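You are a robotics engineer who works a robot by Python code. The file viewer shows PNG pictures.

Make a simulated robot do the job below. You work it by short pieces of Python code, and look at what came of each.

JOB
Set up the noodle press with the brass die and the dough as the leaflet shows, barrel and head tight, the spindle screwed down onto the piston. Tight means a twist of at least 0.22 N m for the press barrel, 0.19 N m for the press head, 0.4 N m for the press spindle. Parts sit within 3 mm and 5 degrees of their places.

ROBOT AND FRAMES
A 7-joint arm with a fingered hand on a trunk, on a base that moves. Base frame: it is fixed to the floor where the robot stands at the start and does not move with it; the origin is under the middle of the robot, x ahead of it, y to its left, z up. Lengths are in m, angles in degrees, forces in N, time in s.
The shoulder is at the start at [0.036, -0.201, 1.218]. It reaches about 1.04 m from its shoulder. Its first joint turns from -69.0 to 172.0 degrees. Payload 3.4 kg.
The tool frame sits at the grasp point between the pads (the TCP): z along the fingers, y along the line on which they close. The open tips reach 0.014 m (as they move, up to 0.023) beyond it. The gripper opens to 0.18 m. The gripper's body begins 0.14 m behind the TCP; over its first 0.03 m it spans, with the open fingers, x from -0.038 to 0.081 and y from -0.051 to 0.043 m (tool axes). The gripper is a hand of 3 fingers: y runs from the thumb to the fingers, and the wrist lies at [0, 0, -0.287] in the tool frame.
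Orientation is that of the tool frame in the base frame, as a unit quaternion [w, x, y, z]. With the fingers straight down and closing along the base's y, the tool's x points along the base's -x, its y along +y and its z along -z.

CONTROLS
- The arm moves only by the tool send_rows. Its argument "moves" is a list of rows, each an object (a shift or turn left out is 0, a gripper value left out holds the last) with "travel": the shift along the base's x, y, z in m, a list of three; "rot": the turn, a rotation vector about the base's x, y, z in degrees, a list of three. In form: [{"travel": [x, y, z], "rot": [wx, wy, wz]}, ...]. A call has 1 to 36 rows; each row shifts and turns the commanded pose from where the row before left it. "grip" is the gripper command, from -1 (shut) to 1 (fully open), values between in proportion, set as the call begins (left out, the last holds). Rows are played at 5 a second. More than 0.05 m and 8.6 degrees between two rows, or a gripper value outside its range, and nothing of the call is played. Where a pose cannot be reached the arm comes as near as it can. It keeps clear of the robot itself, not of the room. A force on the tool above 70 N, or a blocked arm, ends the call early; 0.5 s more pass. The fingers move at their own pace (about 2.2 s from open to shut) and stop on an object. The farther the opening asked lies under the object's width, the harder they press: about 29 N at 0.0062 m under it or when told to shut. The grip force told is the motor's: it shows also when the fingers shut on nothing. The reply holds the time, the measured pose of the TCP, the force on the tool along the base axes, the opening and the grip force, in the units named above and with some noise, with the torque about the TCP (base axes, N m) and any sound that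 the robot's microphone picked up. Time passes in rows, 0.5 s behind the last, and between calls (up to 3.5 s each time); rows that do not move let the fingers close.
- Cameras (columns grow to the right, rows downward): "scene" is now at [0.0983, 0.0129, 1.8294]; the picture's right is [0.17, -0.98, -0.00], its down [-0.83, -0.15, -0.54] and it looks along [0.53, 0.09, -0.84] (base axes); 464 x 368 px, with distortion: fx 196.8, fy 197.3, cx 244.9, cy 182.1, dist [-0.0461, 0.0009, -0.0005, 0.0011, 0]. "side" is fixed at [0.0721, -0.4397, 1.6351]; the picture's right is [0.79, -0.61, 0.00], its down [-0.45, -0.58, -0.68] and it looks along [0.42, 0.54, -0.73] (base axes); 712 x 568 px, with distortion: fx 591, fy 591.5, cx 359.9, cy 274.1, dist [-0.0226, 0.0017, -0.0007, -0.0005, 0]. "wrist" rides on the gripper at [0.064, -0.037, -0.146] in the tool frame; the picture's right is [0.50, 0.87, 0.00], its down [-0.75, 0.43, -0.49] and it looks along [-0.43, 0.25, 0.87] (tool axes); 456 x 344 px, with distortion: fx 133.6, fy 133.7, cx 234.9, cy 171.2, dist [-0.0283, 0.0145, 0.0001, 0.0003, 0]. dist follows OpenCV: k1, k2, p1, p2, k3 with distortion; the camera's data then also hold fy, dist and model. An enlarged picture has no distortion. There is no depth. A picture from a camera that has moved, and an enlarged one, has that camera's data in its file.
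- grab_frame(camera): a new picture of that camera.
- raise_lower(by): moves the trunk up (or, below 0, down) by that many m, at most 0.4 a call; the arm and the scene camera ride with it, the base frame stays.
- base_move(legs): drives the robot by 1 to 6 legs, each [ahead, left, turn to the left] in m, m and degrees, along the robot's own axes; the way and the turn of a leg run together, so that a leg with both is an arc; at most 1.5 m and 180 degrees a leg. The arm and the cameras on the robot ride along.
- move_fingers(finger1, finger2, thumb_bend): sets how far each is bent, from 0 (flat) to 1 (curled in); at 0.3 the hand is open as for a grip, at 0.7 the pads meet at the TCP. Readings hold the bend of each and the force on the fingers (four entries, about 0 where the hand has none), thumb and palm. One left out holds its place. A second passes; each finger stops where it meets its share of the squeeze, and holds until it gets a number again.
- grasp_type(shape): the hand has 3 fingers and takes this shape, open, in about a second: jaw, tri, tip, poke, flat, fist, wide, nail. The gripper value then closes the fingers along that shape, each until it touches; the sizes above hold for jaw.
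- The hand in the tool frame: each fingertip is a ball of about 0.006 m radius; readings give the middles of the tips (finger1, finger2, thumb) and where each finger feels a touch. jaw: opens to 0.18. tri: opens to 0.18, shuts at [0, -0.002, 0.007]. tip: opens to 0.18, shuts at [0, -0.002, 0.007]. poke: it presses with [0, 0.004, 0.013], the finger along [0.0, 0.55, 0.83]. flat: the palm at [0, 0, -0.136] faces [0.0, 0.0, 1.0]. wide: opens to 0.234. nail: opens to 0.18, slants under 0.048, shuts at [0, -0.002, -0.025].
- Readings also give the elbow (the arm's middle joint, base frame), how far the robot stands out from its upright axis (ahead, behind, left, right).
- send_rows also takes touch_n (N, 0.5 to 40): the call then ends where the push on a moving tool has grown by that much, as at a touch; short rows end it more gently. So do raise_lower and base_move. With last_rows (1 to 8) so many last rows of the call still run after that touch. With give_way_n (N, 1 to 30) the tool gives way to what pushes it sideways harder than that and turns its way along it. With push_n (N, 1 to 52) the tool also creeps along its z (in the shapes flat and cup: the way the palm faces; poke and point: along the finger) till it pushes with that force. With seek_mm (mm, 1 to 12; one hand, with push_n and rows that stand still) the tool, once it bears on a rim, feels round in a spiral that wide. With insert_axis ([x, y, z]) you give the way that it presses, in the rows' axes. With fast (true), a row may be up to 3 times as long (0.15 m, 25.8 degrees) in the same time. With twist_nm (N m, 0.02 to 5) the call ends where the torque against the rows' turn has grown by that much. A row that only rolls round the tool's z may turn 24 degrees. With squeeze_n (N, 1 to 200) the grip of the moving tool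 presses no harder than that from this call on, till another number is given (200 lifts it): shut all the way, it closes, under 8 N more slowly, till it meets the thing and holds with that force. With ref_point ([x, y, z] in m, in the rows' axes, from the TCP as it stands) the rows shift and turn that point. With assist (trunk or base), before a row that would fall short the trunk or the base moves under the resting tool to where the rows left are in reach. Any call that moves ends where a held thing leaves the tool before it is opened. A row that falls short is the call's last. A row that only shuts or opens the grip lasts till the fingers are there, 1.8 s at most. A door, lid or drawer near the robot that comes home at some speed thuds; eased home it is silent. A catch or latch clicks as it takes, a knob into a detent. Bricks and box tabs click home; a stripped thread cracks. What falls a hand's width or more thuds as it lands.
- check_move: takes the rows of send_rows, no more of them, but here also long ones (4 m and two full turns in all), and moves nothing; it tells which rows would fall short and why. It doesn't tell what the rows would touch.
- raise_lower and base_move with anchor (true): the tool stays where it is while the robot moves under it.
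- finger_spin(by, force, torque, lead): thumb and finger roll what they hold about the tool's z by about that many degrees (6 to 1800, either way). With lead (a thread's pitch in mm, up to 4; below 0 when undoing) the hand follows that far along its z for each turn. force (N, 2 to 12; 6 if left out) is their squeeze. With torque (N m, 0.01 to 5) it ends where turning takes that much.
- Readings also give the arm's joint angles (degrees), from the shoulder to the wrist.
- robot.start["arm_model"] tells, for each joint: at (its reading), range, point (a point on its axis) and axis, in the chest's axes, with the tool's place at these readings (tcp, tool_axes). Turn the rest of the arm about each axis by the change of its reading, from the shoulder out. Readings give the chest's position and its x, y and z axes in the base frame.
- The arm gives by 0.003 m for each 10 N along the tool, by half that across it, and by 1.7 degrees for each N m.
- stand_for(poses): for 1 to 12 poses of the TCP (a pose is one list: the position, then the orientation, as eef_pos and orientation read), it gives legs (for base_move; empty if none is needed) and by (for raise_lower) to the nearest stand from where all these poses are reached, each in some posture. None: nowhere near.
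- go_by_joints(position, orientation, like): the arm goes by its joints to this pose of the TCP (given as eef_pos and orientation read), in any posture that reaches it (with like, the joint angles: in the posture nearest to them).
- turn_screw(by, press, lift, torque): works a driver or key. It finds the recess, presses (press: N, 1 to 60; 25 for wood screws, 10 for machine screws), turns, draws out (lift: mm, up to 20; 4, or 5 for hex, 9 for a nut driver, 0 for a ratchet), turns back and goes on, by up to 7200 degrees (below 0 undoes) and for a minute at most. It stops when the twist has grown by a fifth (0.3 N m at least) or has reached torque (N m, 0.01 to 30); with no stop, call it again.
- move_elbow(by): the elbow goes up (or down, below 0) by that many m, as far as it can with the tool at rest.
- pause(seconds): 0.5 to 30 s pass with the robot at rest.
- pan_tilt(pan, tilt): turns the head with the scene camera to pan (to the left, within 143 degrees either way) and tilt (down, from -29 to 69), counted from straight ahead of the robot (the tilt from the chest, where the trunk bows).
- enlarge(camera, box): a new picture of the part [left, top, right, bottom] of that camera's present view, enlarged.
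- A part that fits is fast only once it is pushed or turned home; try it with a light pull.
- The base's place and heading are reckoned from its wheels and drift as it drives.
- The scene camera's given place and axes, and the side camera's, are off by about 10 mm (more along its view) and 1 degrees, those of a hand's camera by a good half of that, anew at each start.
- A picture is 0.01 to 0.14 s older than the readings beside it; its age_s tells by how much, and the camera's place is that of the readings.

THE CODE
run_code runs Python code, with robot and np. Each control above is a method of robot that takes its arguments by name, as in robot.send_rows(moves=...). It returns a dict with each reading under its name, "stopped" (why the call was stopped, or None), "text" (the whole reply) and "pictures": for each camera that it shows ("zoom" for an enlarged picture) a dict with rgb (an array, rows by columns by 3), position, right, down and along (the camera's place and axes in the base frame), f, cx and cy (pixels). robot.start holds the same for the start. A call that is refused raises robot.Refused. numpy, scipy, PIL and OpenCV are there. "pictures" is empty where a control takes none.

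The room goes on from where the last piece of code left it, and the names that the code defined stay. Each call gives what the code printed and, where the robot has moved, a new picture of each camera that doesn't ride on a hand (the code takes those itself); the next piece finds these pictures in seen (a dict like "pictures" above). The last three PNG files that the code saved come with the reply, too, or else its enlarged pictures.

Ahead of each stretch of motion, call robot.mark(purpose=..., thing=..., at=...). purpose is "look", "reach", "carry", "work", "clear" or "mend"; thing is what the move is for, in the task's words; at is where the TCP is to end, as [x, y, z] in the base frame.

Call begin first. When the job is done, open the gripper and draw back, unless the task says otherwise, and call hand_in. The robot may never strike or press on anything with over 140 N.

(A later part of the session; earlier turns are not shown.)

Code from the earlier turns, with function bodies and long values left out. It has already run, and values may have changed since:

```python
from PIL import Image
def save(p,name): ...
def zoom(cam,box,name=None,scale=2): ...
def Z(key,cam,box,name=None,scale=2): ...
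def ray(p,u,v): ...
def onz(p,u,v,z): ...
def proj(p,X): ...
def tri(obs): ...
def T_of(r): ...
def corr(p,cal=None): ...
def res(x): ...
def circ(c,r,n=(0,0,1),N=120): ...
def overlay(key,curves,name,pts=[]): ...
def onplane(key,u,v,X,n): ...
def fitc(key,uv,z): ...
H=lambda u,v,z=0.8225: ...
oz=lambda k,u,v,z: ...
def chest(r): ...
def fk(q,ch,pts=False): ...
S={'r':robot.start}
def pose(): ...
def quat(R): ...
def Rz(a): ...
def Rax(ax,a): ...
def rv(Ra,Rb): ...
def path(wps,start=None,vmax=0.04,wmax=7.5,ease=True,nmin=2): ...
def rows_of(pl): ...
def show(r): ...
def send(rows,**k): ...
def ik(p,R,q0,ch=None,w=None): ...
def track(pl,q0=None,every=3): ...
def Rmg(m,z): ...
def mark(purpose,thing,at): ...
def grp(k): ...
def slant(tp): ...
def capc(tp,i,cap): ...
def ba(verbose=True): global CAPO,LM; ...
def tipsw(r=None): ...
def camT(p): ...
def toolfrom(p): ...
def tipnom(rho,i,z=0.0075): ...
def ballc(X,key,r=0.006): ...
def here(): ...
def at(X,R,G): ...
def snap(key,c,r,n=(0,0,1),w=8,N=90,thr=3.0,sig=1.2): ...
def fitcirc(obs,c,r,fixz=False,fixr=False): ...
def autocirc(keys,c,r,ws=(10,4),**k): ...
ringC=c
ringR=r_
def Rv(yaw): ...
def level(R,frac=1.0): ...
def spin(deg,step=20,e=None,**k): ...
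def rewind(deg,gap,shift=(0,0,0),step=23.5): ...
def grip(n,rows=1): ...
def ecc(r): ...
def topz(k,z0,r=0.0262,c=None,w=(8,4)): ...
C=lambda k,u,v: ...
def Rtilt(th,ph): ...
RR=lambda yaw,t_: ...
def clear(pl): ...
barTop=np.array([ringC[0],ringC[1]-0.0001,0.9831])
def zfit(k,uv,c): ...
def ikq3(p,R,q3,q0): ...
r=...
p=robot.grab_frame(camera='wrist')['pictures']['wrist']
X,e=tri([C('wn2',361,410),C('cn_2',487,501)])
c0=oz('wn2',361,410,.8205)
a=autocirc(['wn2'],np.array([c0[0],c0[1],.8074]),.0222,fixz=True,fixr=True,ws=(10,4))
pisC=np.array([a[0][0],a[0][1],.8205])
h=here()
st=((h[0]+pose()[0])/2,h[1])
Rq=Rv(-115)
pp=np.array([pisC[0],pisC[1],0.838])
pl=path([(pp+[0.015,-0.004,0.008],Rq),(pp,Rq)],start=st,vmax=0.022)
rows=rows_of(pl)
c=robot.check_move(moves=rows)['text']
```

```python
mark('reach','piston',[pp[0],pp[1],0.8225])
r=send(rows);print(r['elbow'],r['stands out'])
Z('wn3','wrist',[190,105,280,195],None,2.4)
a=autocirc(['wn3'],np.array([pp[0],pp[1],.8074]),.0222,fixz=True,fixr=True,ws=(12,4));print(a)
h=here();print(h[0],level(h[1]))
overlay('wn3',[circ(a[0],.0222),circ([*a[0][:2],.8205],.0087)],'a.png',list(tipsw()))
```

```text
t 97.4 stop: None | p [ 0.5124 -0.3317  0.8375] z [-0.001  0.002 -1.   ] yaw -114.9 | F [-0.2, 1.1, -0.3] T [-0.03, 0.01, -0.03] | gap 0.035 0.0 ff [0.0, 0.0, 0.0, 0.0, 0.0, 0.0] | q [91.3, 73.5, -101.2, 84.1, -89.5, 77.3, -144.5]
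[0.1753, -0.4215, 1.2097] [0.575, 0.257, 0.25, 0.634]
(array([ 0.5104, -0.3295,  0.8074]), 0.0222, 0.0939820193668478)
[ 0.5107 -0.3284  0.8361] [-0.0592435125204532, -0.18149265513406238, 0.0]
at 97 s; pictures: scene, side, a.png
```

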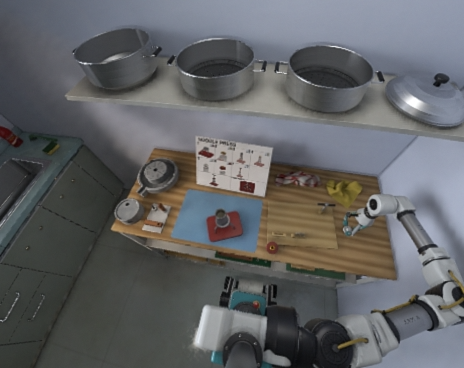

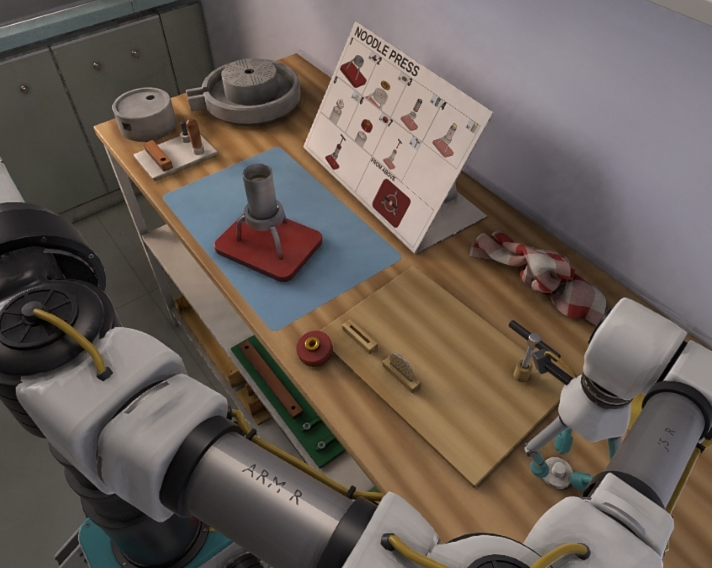

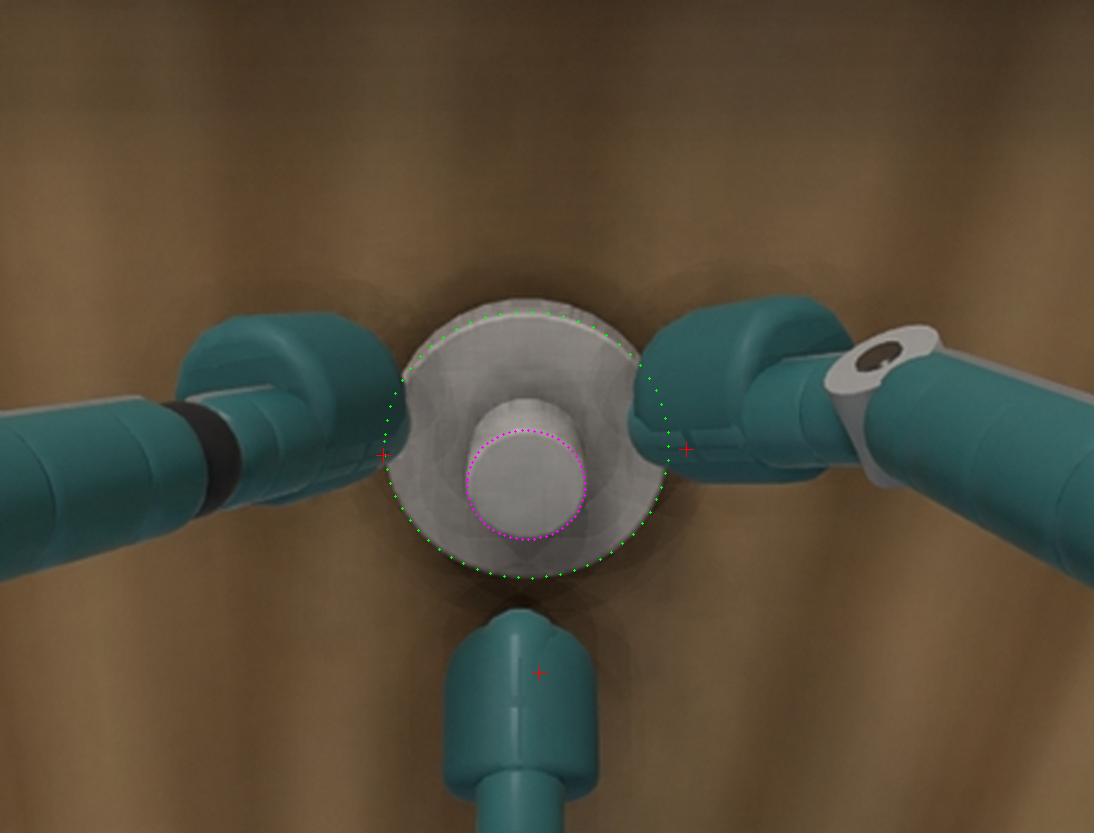

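```python
rows=[{'travel':[0.0004,-0.0005,-0.004]},{'travel':[0.0004,-0.0005,-0.004]},{'travel':[0,0,-0.0035]},{'travel':[0,0,-0.002]}]
r=send(rows,touch_n=3)
if r['stopped'] is None:
    r=grip(10);print(r.get('touch'),r['bend'])
Z('wn4','wrist',[190,105,280,195],'a.png',2.4)
Z('sn_4','side',[520,435,600,510],'b.png',1.5)
```

```text
t 98.6 stop: None | p [ 0.5125 -0.3327  0.8249] z [-0.004  0.002 -1.   ] yaw -114.9 | F [-1.0, 0.0, 0.5] T [-0.02, 0.01, 0.04] | gap 0.035 0.0 ff [0.0, 0.0, 0.0, 0.1, 0.0, 0.1] | q [90.0, 73.0, -101.4, 83.3, -89.5, 75.8, -144.8]
t 100.1 stop: None | p [ 0.5124 -0.3327  0.8248] z [-0.001  0.002 -1.   ] yaw -114.9 | F [0.4, -0.4, -0.6] T [0.0, 0.0, -0.02] | gap 0.0119 6.5 ff [6.9, 6.9, 0.0, 0.0, 7.1, 0.1] | q [90.0, 73.1, -101.4, 83.3, -89.5, 75.8, -144.8]
[[0.0103, 0.0073, 0.0071], [-0.013, 0.0087, 0.007], [0.0008, -0.0099, 0.007]]
[[0.0073, 0.0055, 0.0068], [-0.0085, 0.0065, 0.007], [-0.0005, -0.0052, 0.0071]] [0.67, 0.66, 0.68]
at 100 s; pictures: scene, side, a.png, b.png
```

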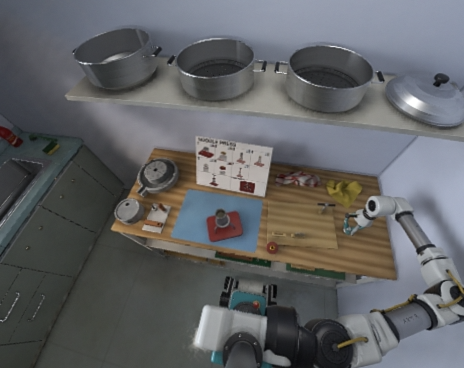

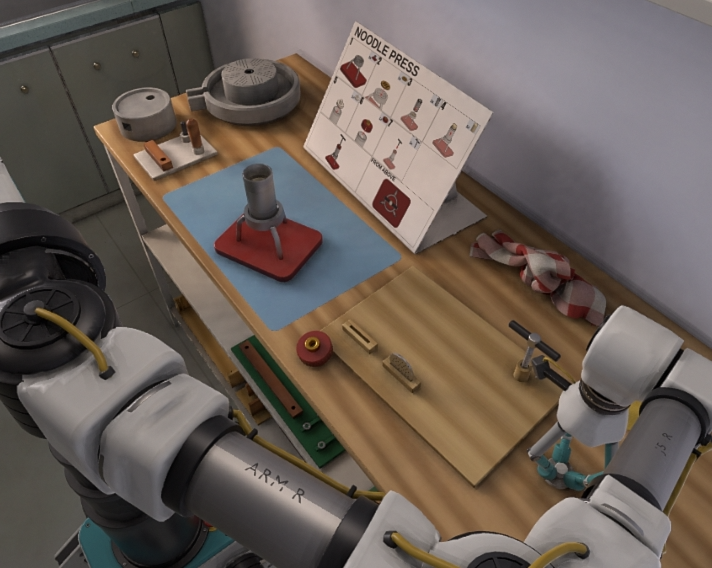

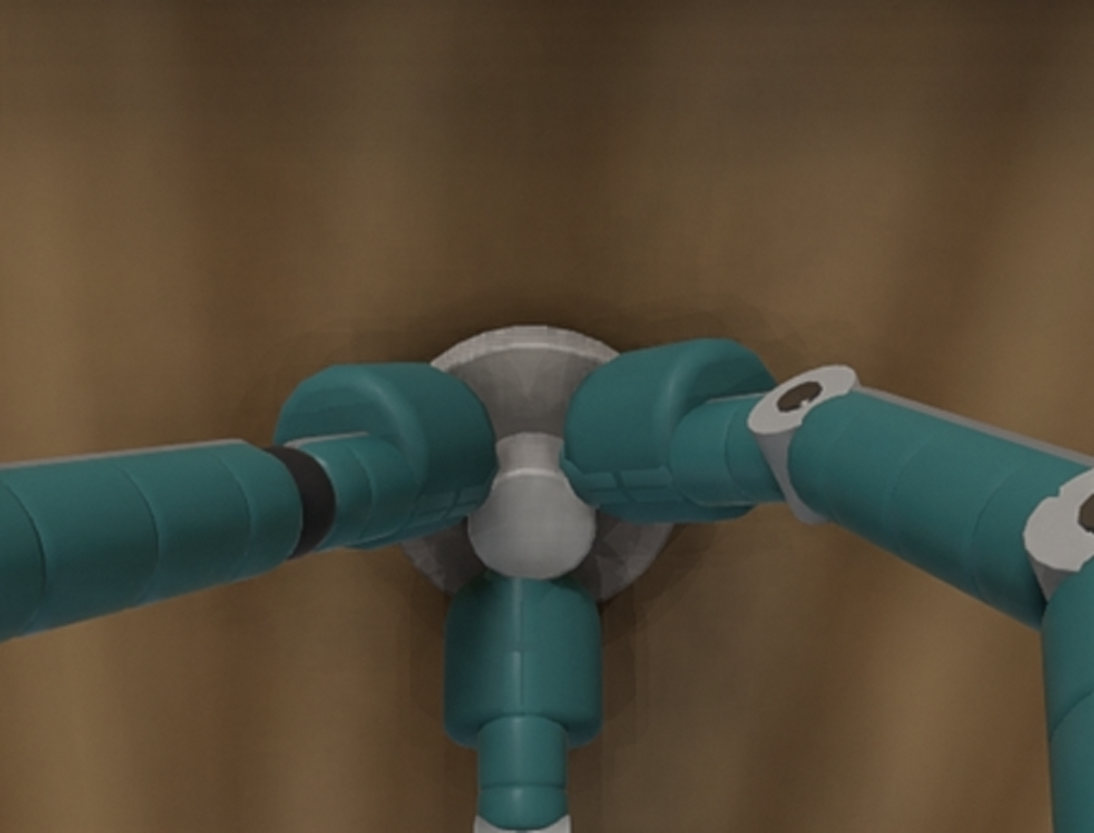

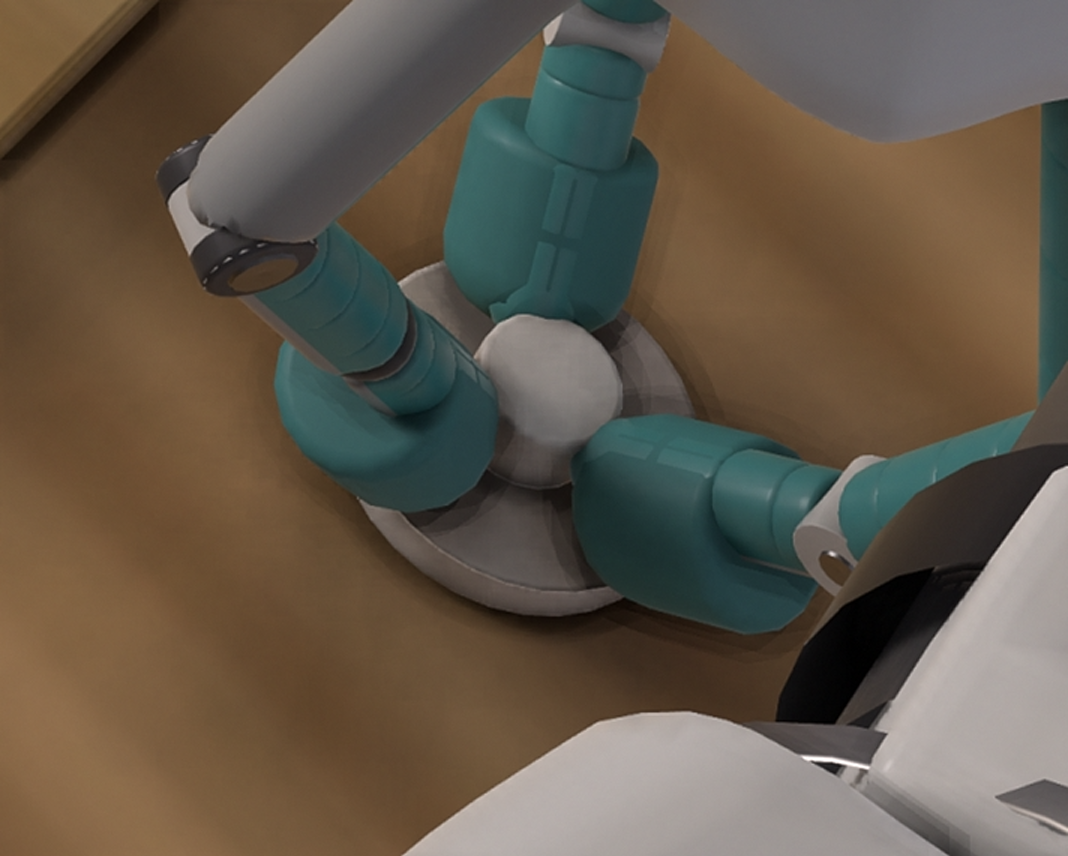

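```python
h=here();st=((h[0]+pose()[0])/2,Rv(-115));print(h[0])
OFF=np.array([0.0005,0.0013,0])
eP=np.array([-0.0017,0.0028,0])
Rq=Rv(-85);ph=barTop+OFF+[0,0,0.0325]-Rq@eP
pl=path([(st[0]+[0,0.01,0.09],Rv(-114)),(np.array([.49,-.10,1.0]),Rv(-105)),(ph+[0.005,-0.05,0.015],Rv(-87)),(ph,Rq)],start=st,vmax=0.04,wmax=7)
print(len(pl));q=track(pl,every=3)
rows=rows_of(pl);c=robot.check_move(moves=rows)['text'];print(c)
qq=np.array(S['r']['joint angles']);ey=0
for p_,R_ in pl:
    qq,_=ik(p_,R_,qq);ey=min(ey,fk(qq,chest(S['r']),True)[2][3][0][1])
print(ey)
if 'every row is in reach' in c and ey>-0.44:
    mark('carry','piston',ph-[0,0,0.02])
    r=send(rows);print(r['fingertips'],ecc(r))
    Z('wo1','wrist',[190,105,280,195],'a.png',2.4)
    Z('so_1','side',[222,135,292,205],'b.png',1.5)
    Z('co_1','scene',[200,192,240,232],'c.png',2)
```

```text
[ 0.5115 -0.3309  0.8239]
23
0 [  90.   73. -102.   83.  -89.   75. -145.] elbow [ 0.18 -0.43  1.2 ] wrist [ 0.51 -0.33  1.11]  
3 [  97.   74.  -98.   86.  -89.   86. -144.] elbow [ 0.17 -0.43  1.22] wrist [ 0.51 -0.32  1.2 ]  
6 [ 102.   71.  -96.   93.  -87.   92. -137.] elbow [ 0.19 -0.42  1.24] wrist [ 0.51 -0.25  1.25]  
9 [ 104.   60.  -94.  102.  -84.   94. -122.] elbow [ 0.25 -0.39  1.25] wrist [ 0.49 -0.12  1.28]  
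12 [ 104.   47.  -93.  104.  -81.   94. -112.] elbow [ 0.31 -0.33  1.27] wrist [ 0.48 -0.01  1.3 ]  
15 [ 105.   32.  -92.  103.  -79.   93. -104.] elbow [ 0.37 -0.25  1.29] wrist [0.46 0.1  1.31]  
18 [ 105.   16.  -91.   95.  -78.   92. -101.] elbow [ 0.4  -0.15  1.3 ] wrist [0.44 0.21 1.32]  
21 [ 105.    2.  -91.   84.  -78.   91. -102.] elbow [ 0.41 -0.05  1.3 ] wrist [0.42 0.31 1.31]  
22 [ 104.   -1.  -91.   82.  -78.   90. -102.] elbow [ 0.41 -0.03  1.29] wrist [0.42 0.32 1.3 ]  
every row is in reach
fingertips at the last pose, as now bent (base frame): [[0.43, 0.334, 1.009], [0.433, 0.311, 1.009], [0.414, 0.322, 1.009]]
-0.429202138300961
t 106.0 stop: None | p [0.4233 0.323  1.0156] z [ 0.001  0.001 -1.   ] yaw -84.7 | F [0.0, -0.1, -0.5] T [-0.01, 0.05, -0.01] | gap 0.0112 6.5 ff [6.9, 6.8, 0.0, 0.1, 5.9, 0.0] | q [102.6, 0.6, -90.7, 84.1, -80.0, 90.3, -101.8]
[[0.0103, 0.0073, 0.0071], [-0.013, 0.0077, 0.0071], [0.0008, -0.0099, 0.007]] [-0.0016  0.0026  0.    ]
at 106 s; pictures: scene, side, a.png, b.png, c.png
```

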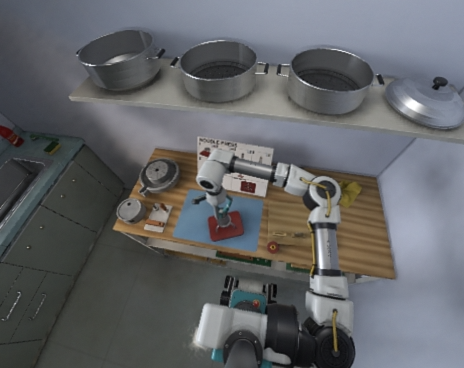

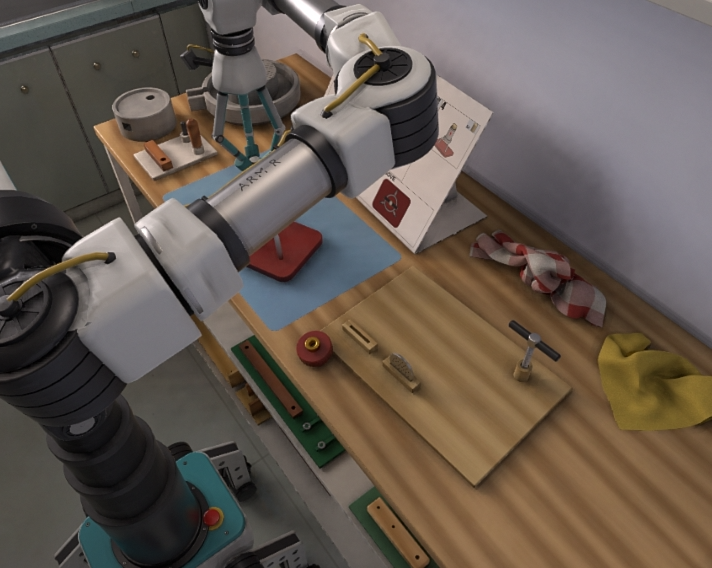

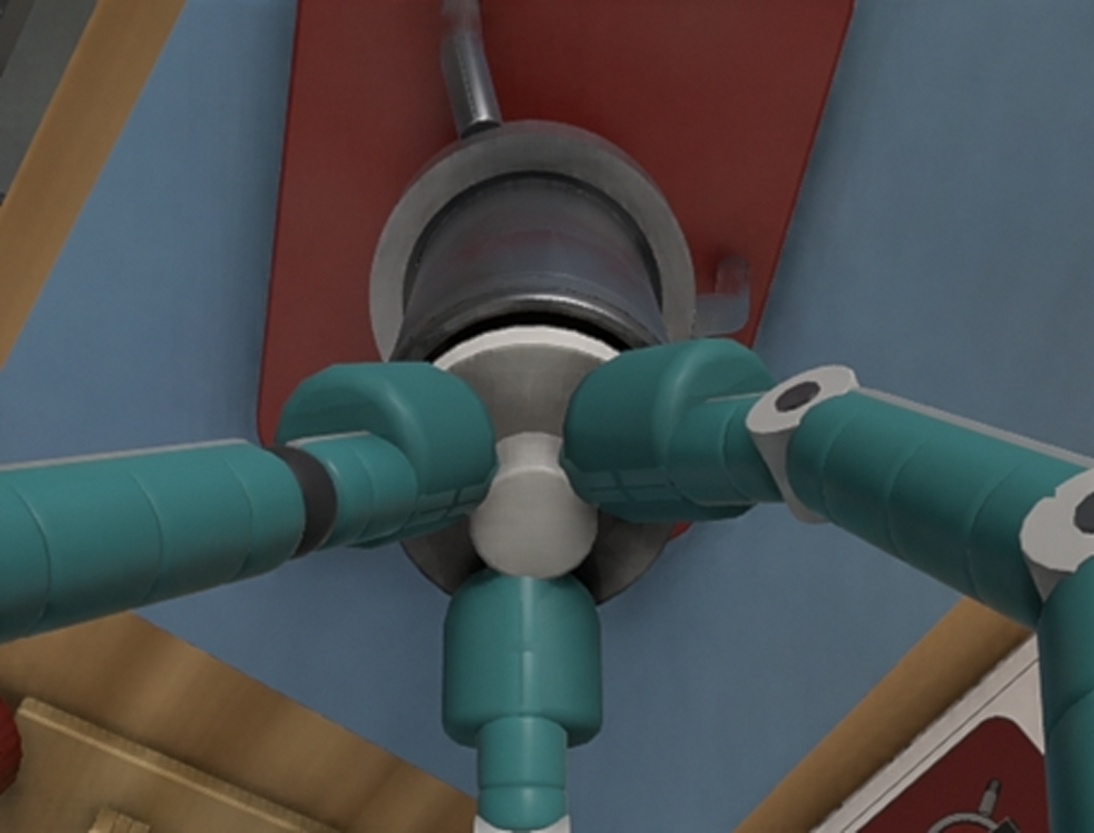

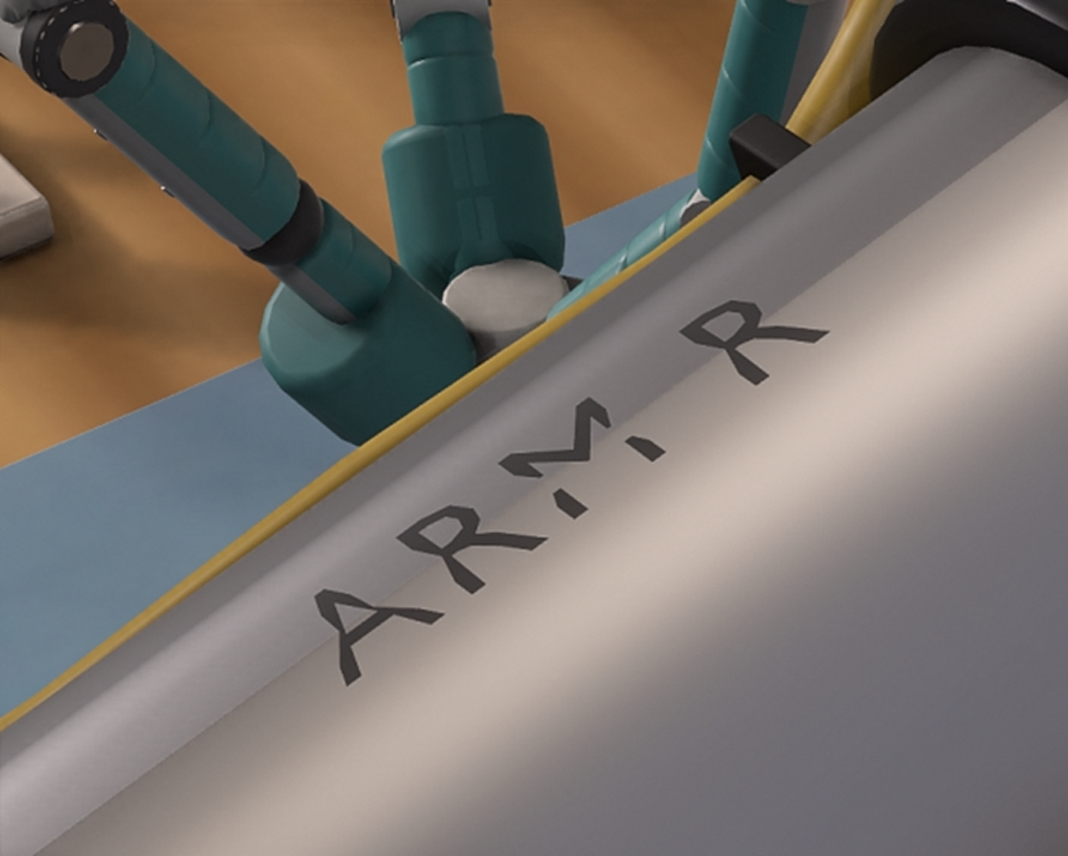

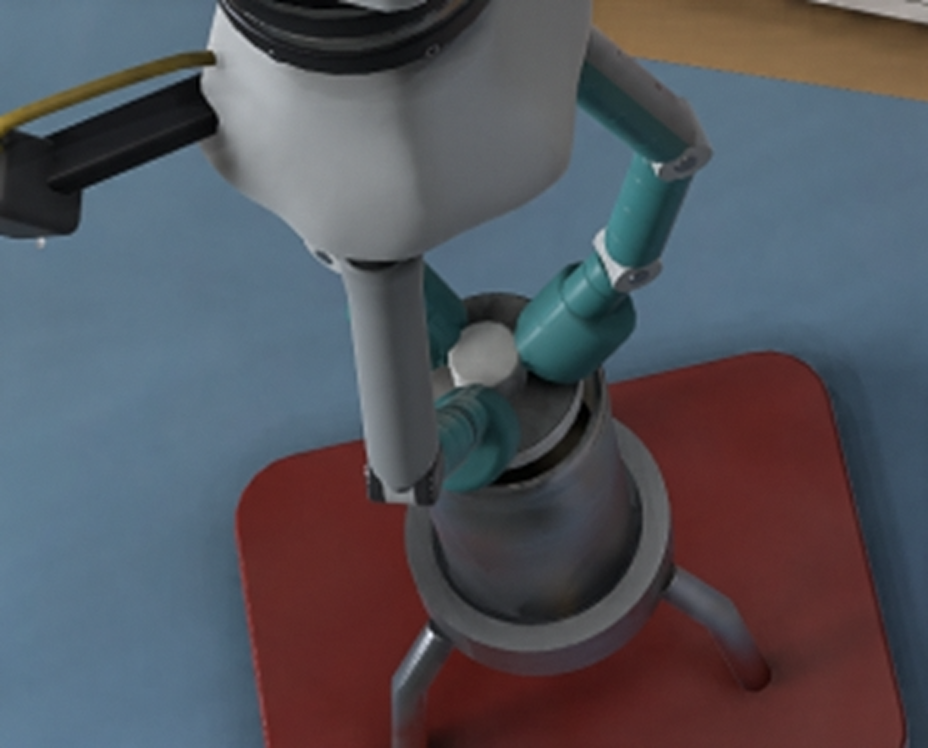

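```python
h=here();print(h[0])
a=autocirc(['wo1'],ringC+OFF,ringR,fixz=True,fixr=True,ws=(12,4));print('ring w',a)
zd=h[0][2]-(0.8239-0.8074)
pw=fitcirc({'wo1':np.array([(450,366),(490,347),(530,341),(570,346),(605,360),(402,540),(440,590),(620,590),(665,540)])},np.array([.426,.322,zd]),.0222,fixz=True);print('disc w',pw)
pw2=fitcirc({'wo1':np.array([(450,366),(490,347),(530,341),(570,346),(605,360),(402,540),(440,590),(620,590),(665,540)])},np.array([.426,.322,zd]),.0221,fixr=True);print('disc w',pw2)
bw=fitcirc({'wo1':np.array([(450,341),(490,318),(533,311),(580,318),(625,342)])},barTop,.0237,fixz=True,fixr=True);print('bore w',bw)
b=autocirc(['co_1'],ringC+OFF,ringR,fixz=True,fixr=True,ws=(10,4));print('ring c',b)
ks=fitcirc({'co_1':np.array([(448,360),(485,321),(519,352),(490,387)])},np.array([.426,.322,zd+.0131]),.0087,fixz=True);print('knob c',ks)
kw=fitcirc({'wo1':np.array([(471,520),(533,466),(597,520),(533,576)])},np.array([.426,.322,zd+.0131]),.0087,fixz=True);print('knob w',kw)
overlay('wo1',[circ(a[0],ringR),circ([*a[0][:2],barTop[2]],.0237),circ(pw[0],.0222),circ([*pw[0][:2],zd-.0074],.0222)],'a.png')
```

```text
[0.4226 0.3243 1.0149]
ring w (array([0.4246, 0.3223, 0.8964]), np.float64(0.035979542223987415), 0.04345328709195323)
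disc w (array([0.4241, 0.3236, 0.9984]), np.float64(0.021866852923450447), 0.07527421165199472)
disc w (array([0.4238, 0.3232, 0.9986]), 0.0221, 0.06541195322290472)
bore w (array([0.4253, 0.3221, 0.9831]), 0.0237, 0.0702343090932464)
ring c (array([0.4257, 0.3223, 0.8964]), np.float64(0.035979542223987415), 0.057377709802547416)
knob c (array([0.4247, 0.3233, 1.0115]), np.float64(0.008756904073598776), 0.06318010948148325)
knob w (array([0.4239, 0.3241, 1.0115]), np.float64(0.008683175821546391), 0.04199246990671968)
at 106 s; pictures: a.png
```

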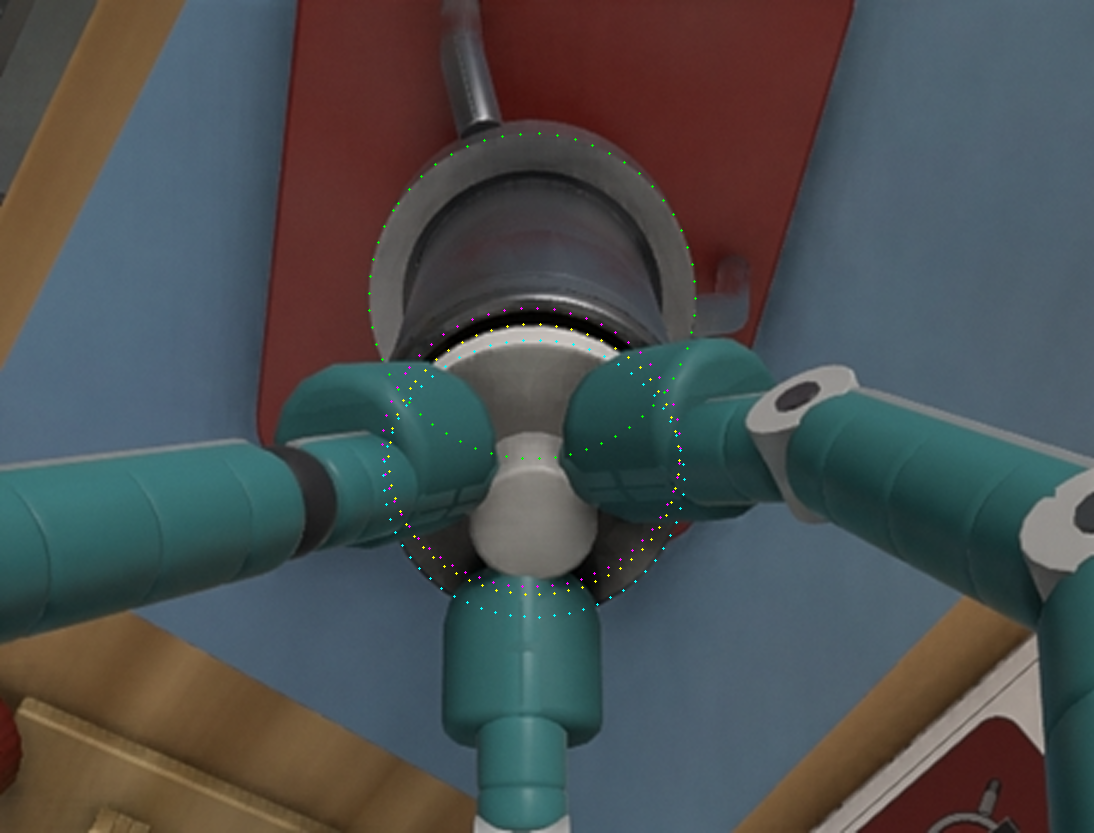

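```python
mark('carry','piston',[0.4243,0.3218,0.9936])
rows=[{'travel':[0.0006,-0.0007,-0.002]},{'travel':[0.0004,-0.0005,-0.003]}]+[{'travel':[0,0,-0.002]}]*8
r=send(rows,touch_n=2.5);print(r['fingertips'],r.get('touch'),here()[0])
Z('wo2','wrist',[190,105,280,195],'a.png',2.4)
Z('co_2','scene',[200,192,240,232],'c.png',2)
```

```text
t 108.0 stop: stopped in row 7: the force on the tool changed by as much as was asked; the commanded pose now lies on the row's line, as far along as the tool got | p [0.4246 0.3215 1.0059] z [ 0.001  0.001 -1.   ] yaw -84.7 | F [-0.8, 1.7, 0.1] T [0.03, 0.03, -0.05] | gap 0.012 8.3 ff [8.8, 8.4, 0.0, 0.0, 7.2, 0.0] | q [101.8, 0.8, -91.3, 84.4, -80.8, 89.6, -101.8]
[[0.0107, 0.0055, 0.007], [-0.0121, 0.0073, 0.0063], [0.0008, -0.0099, 0.007]] [[0.0084, 0.0046, 0.0069], [-0.0079, 0.0058, 0.0069], [0.0004, -0.0067, 0.0069]] [0.4229 0.3236 1.0049]
at 108 s; pictures: scene, side, a.png, c.png
```

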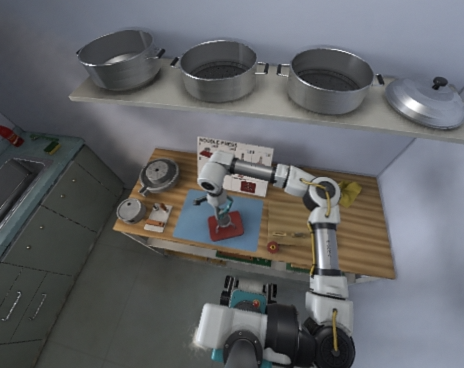

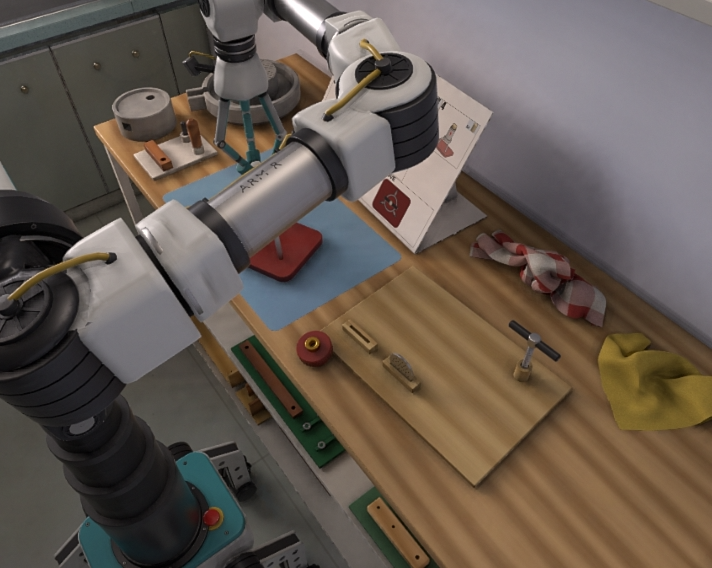

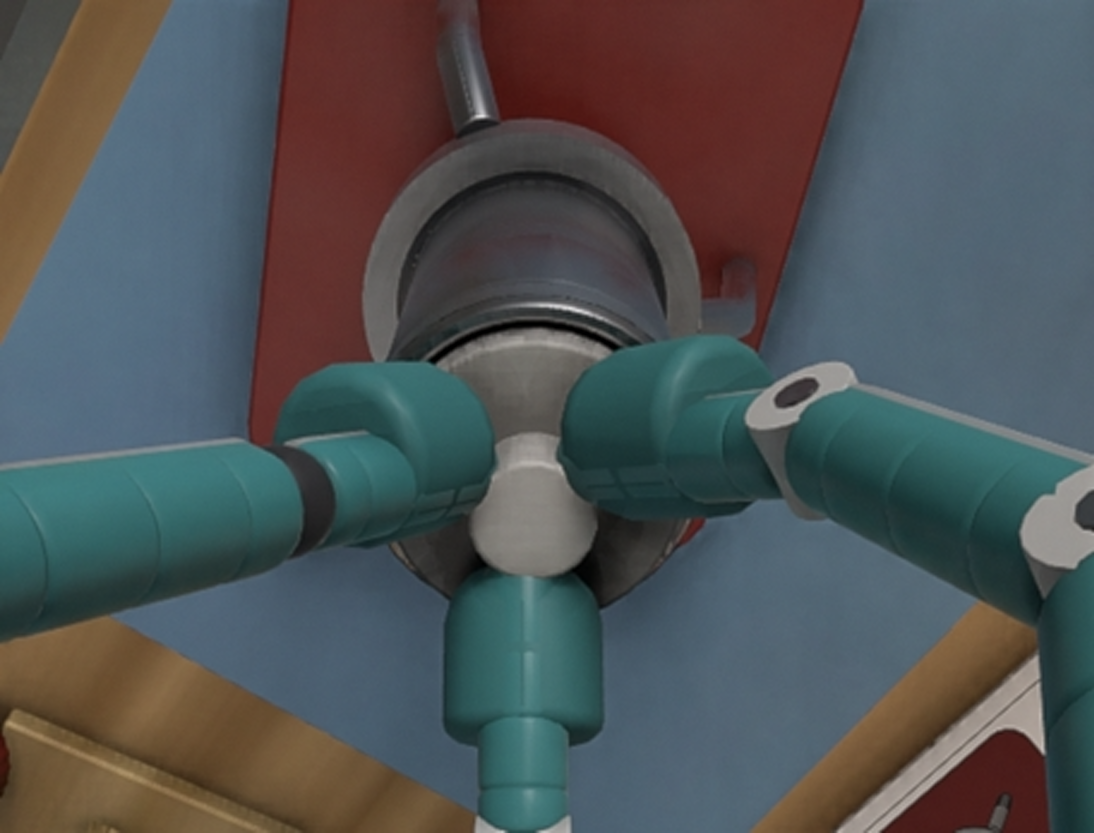

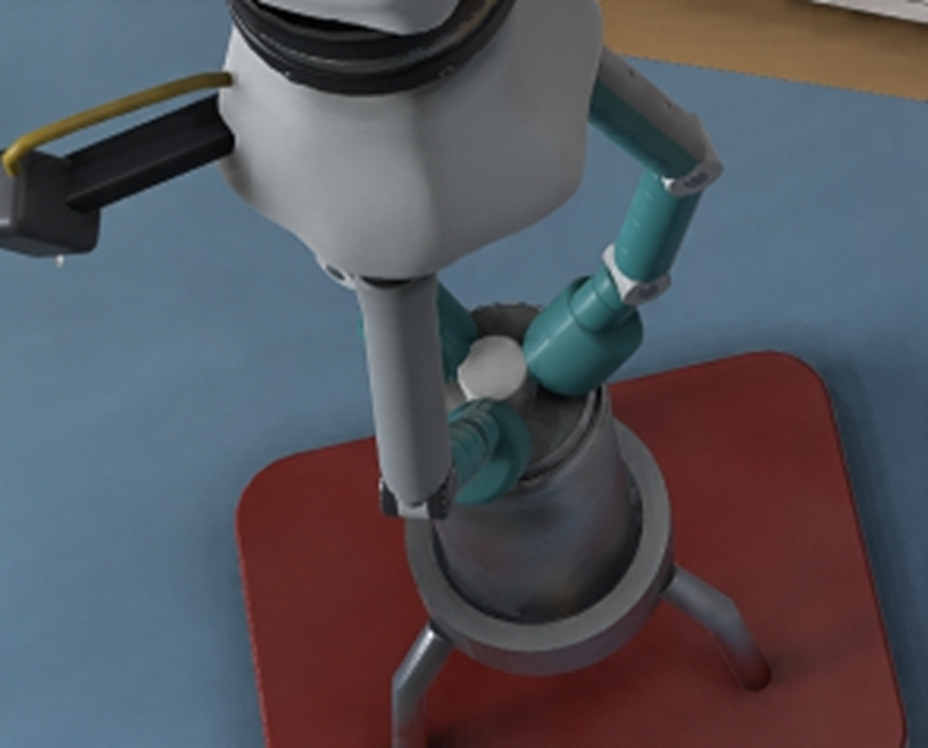

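```python
rows=[{'travel':[-0.0003,0.0005,-0.0005]}]+[{'travel':[0,0,-0.0015]}]*7
r=send(rows,touch_n=4);print(r['fingertips'],r.get('touch'),here()[0])
Z('wo3','wrist',[190,105,280,195],'a.png',2.4)
```

```text
t 109.8 stop: stopped in row 6: the force on the tool changed by as much as was asked; the commanded pose now lies on the row's line, as far along as the tool got | p [0.4237 0.322  1.001 ] z [ 0.001  0.001 -1.   ] yaw -84.7 | F [-0.6, -0.7, 0.0] T [0.0, 0.0, 0.01] | gap 0.0138 8.3 ff [8.6, 8.4, 0.1, 0.0, 7.7, 0.0] | q [101.5, 0.7, -91.5, 84.5, -81.1, 89.4, -101.7]
[[0.011, 0.0071, 0.0068], [-0.0132, 0.0078, 0.0077], [0.0008, -0.0099, 0.007]] [[0.0082, 0.0058, 0.0067], [-0.0096, 0.0063, 0.0073], [0.0006, -0.0064, 0.0076]] [0.4248 0.3218 1.0003]
at 110 s; pictures: scene, side, a.png
```

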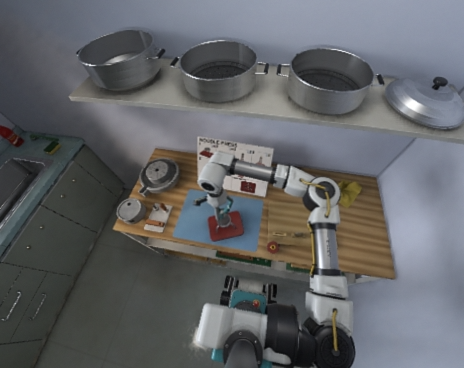

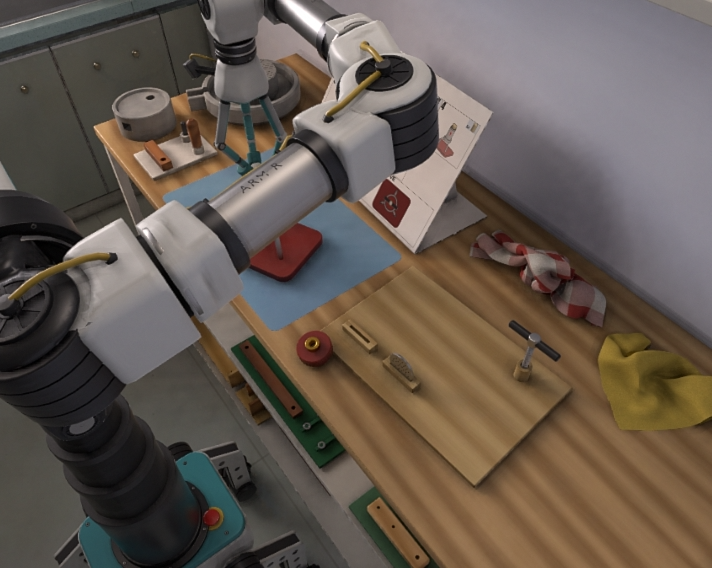

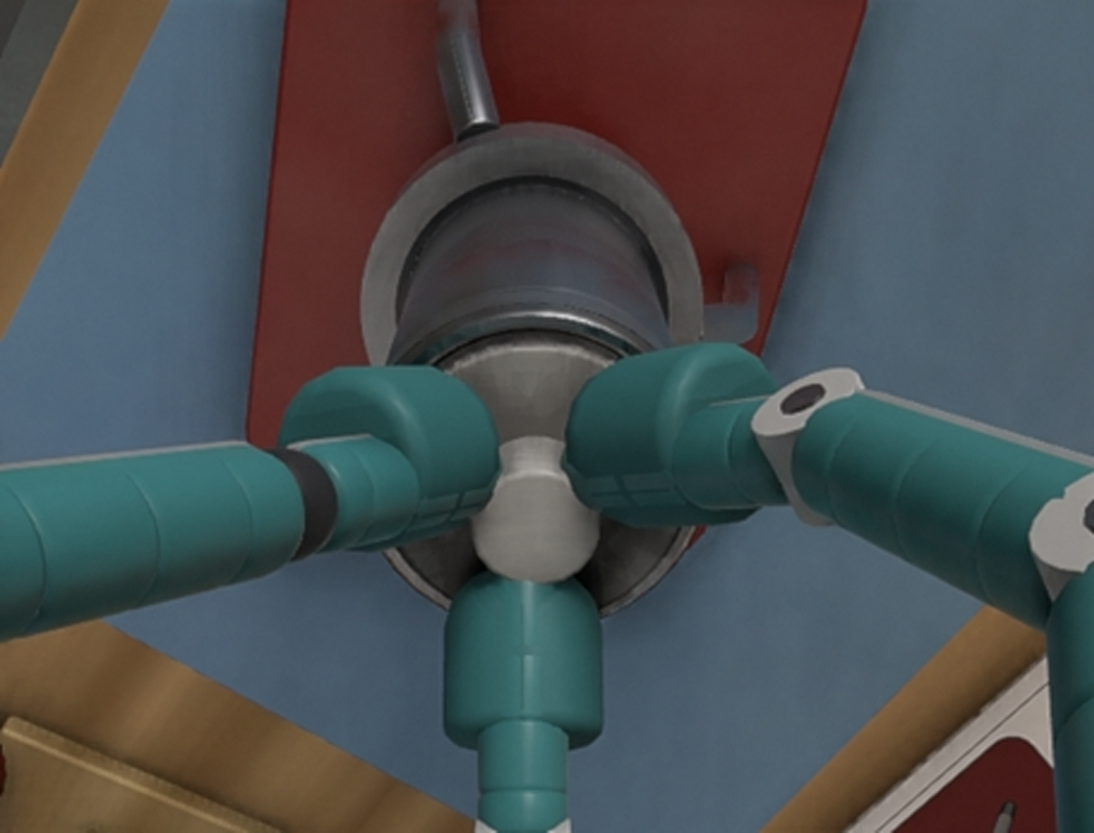

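```python
r=send([{'travel':[0,0,-0.001]},{'travel':[0,0,-0.001]},{},{}]);print(r['fingertips'],r.get('touch'),r.get('mean force'),here()[0])
Z('wo4','wrist',[205,130,265,185],'a.png',2.4)
Z('co_4','scene',[208,198,234,224],'c.png',2)
```

```text
t 110.6 stop: None | p [0.4236 0.3213 0.9986] z [ 0.001  0.001 -1.   ] yaw -84.7 | F [-1.3, 0.5, -1.1] T [0.04, -0.01, 0.01] | gap 0.0132 6.9 ff [7.3, 6.7, 0.1, 0.0, 5.8, 0.1] | q [101.3, 0.8, -91.7, 84.5, -81.2, 89.2, -101.6]
[[0.011, 0.0071, 0.0068], [-0.0132, 0.0078, 0.0077], [0.0008, -0.0099, 0.007]] [[0.0085, 0.0053, 0.008], [-0.0085, 0.0063, 0.0069], [0.0001, -0.0056, 0.0068]] [-0.53, 0.21, -0.22] [0.4236 0.3237 0.9976]
at 111 s; pictures: scene, side, a.png, c.png
```

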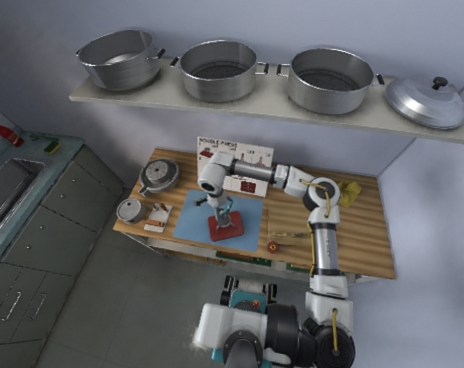

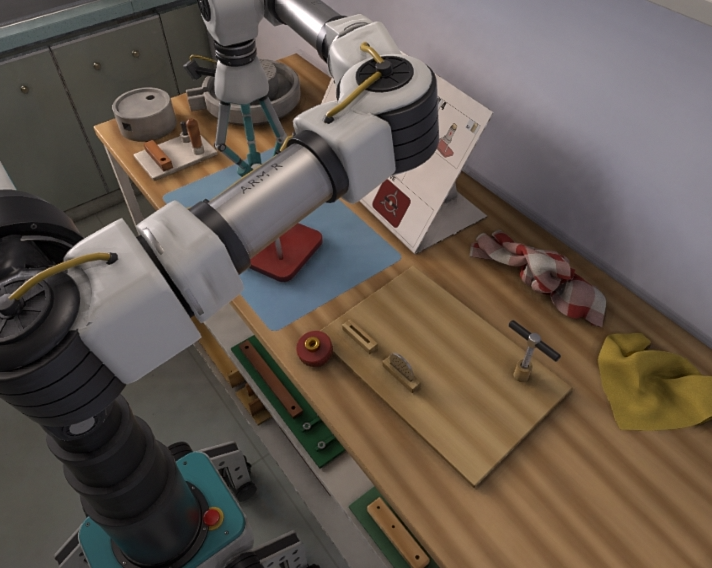

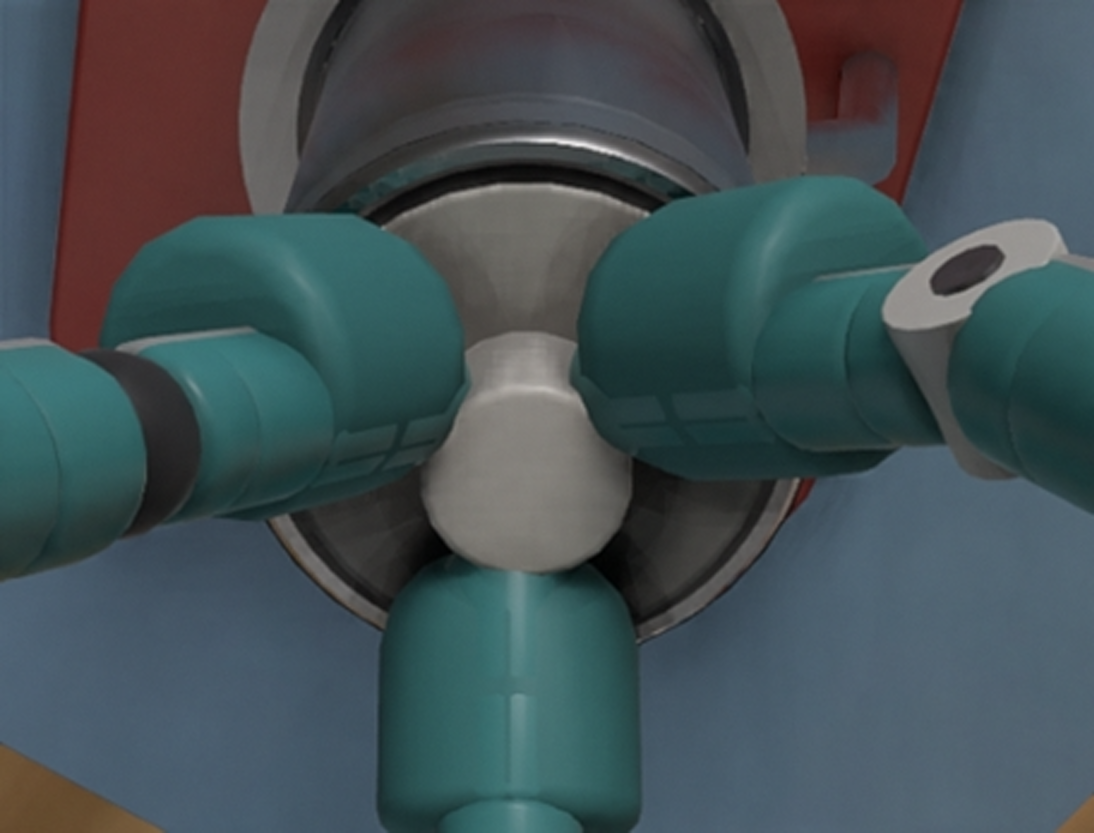

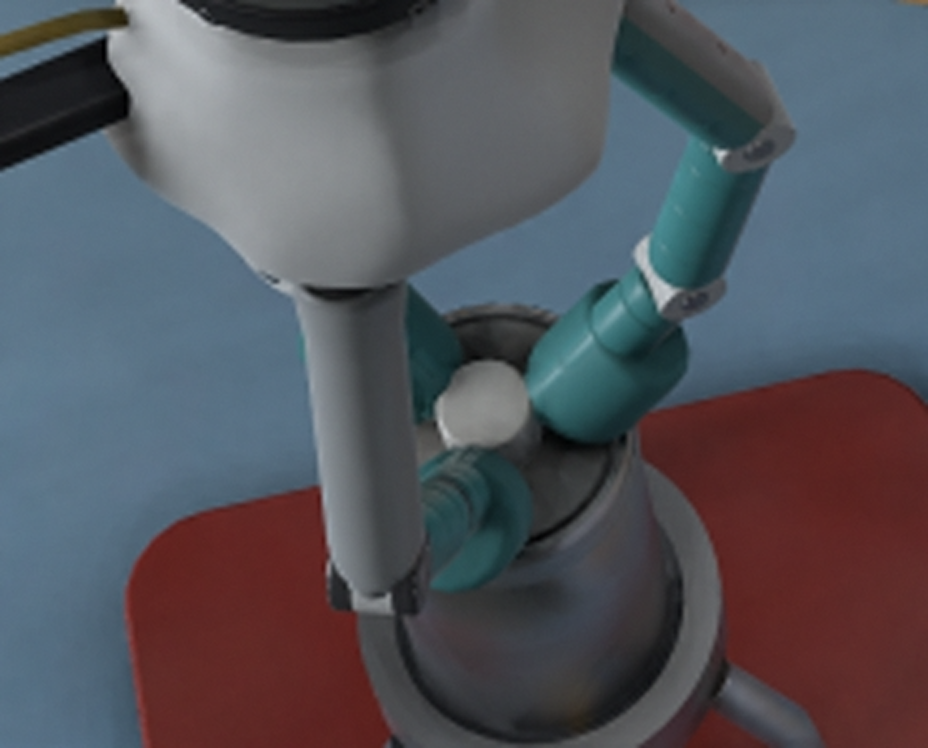

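```python
mark('clear','piston',pose()[0])
r=send([{}],grip=0.034/0.09-1);print([l for l in r['text'].split('\n') if 'sound' in l or 'hear' in l])
Z('wo5','wrist',[205,130,265,185],'a.png',2.4)
Z('co_5','scene',[208,198,234,224],'b.png',2)
Z('so_5','side',[285,322,345,377],'c.png',1.3)
```

```text
t 111.9 stop: None | p [0.4236 0.3211 0.9986] z [ 0.001  0.001 -1.   ] yaw -84.7 | F [0.9, 0.6, -0.9] T [-0.02, -0.03, 0.02] | gap 0.0344 0.1 ff [0.0, 0.0, 0.0, 0.1, 0.0, 0.0] | q [101.3, 0.7, -91.7, 84.5, -81.2, 89.2, -101.6]
[]
at 112 s; pictures: scene, side, a.png, b.png, c.png
```

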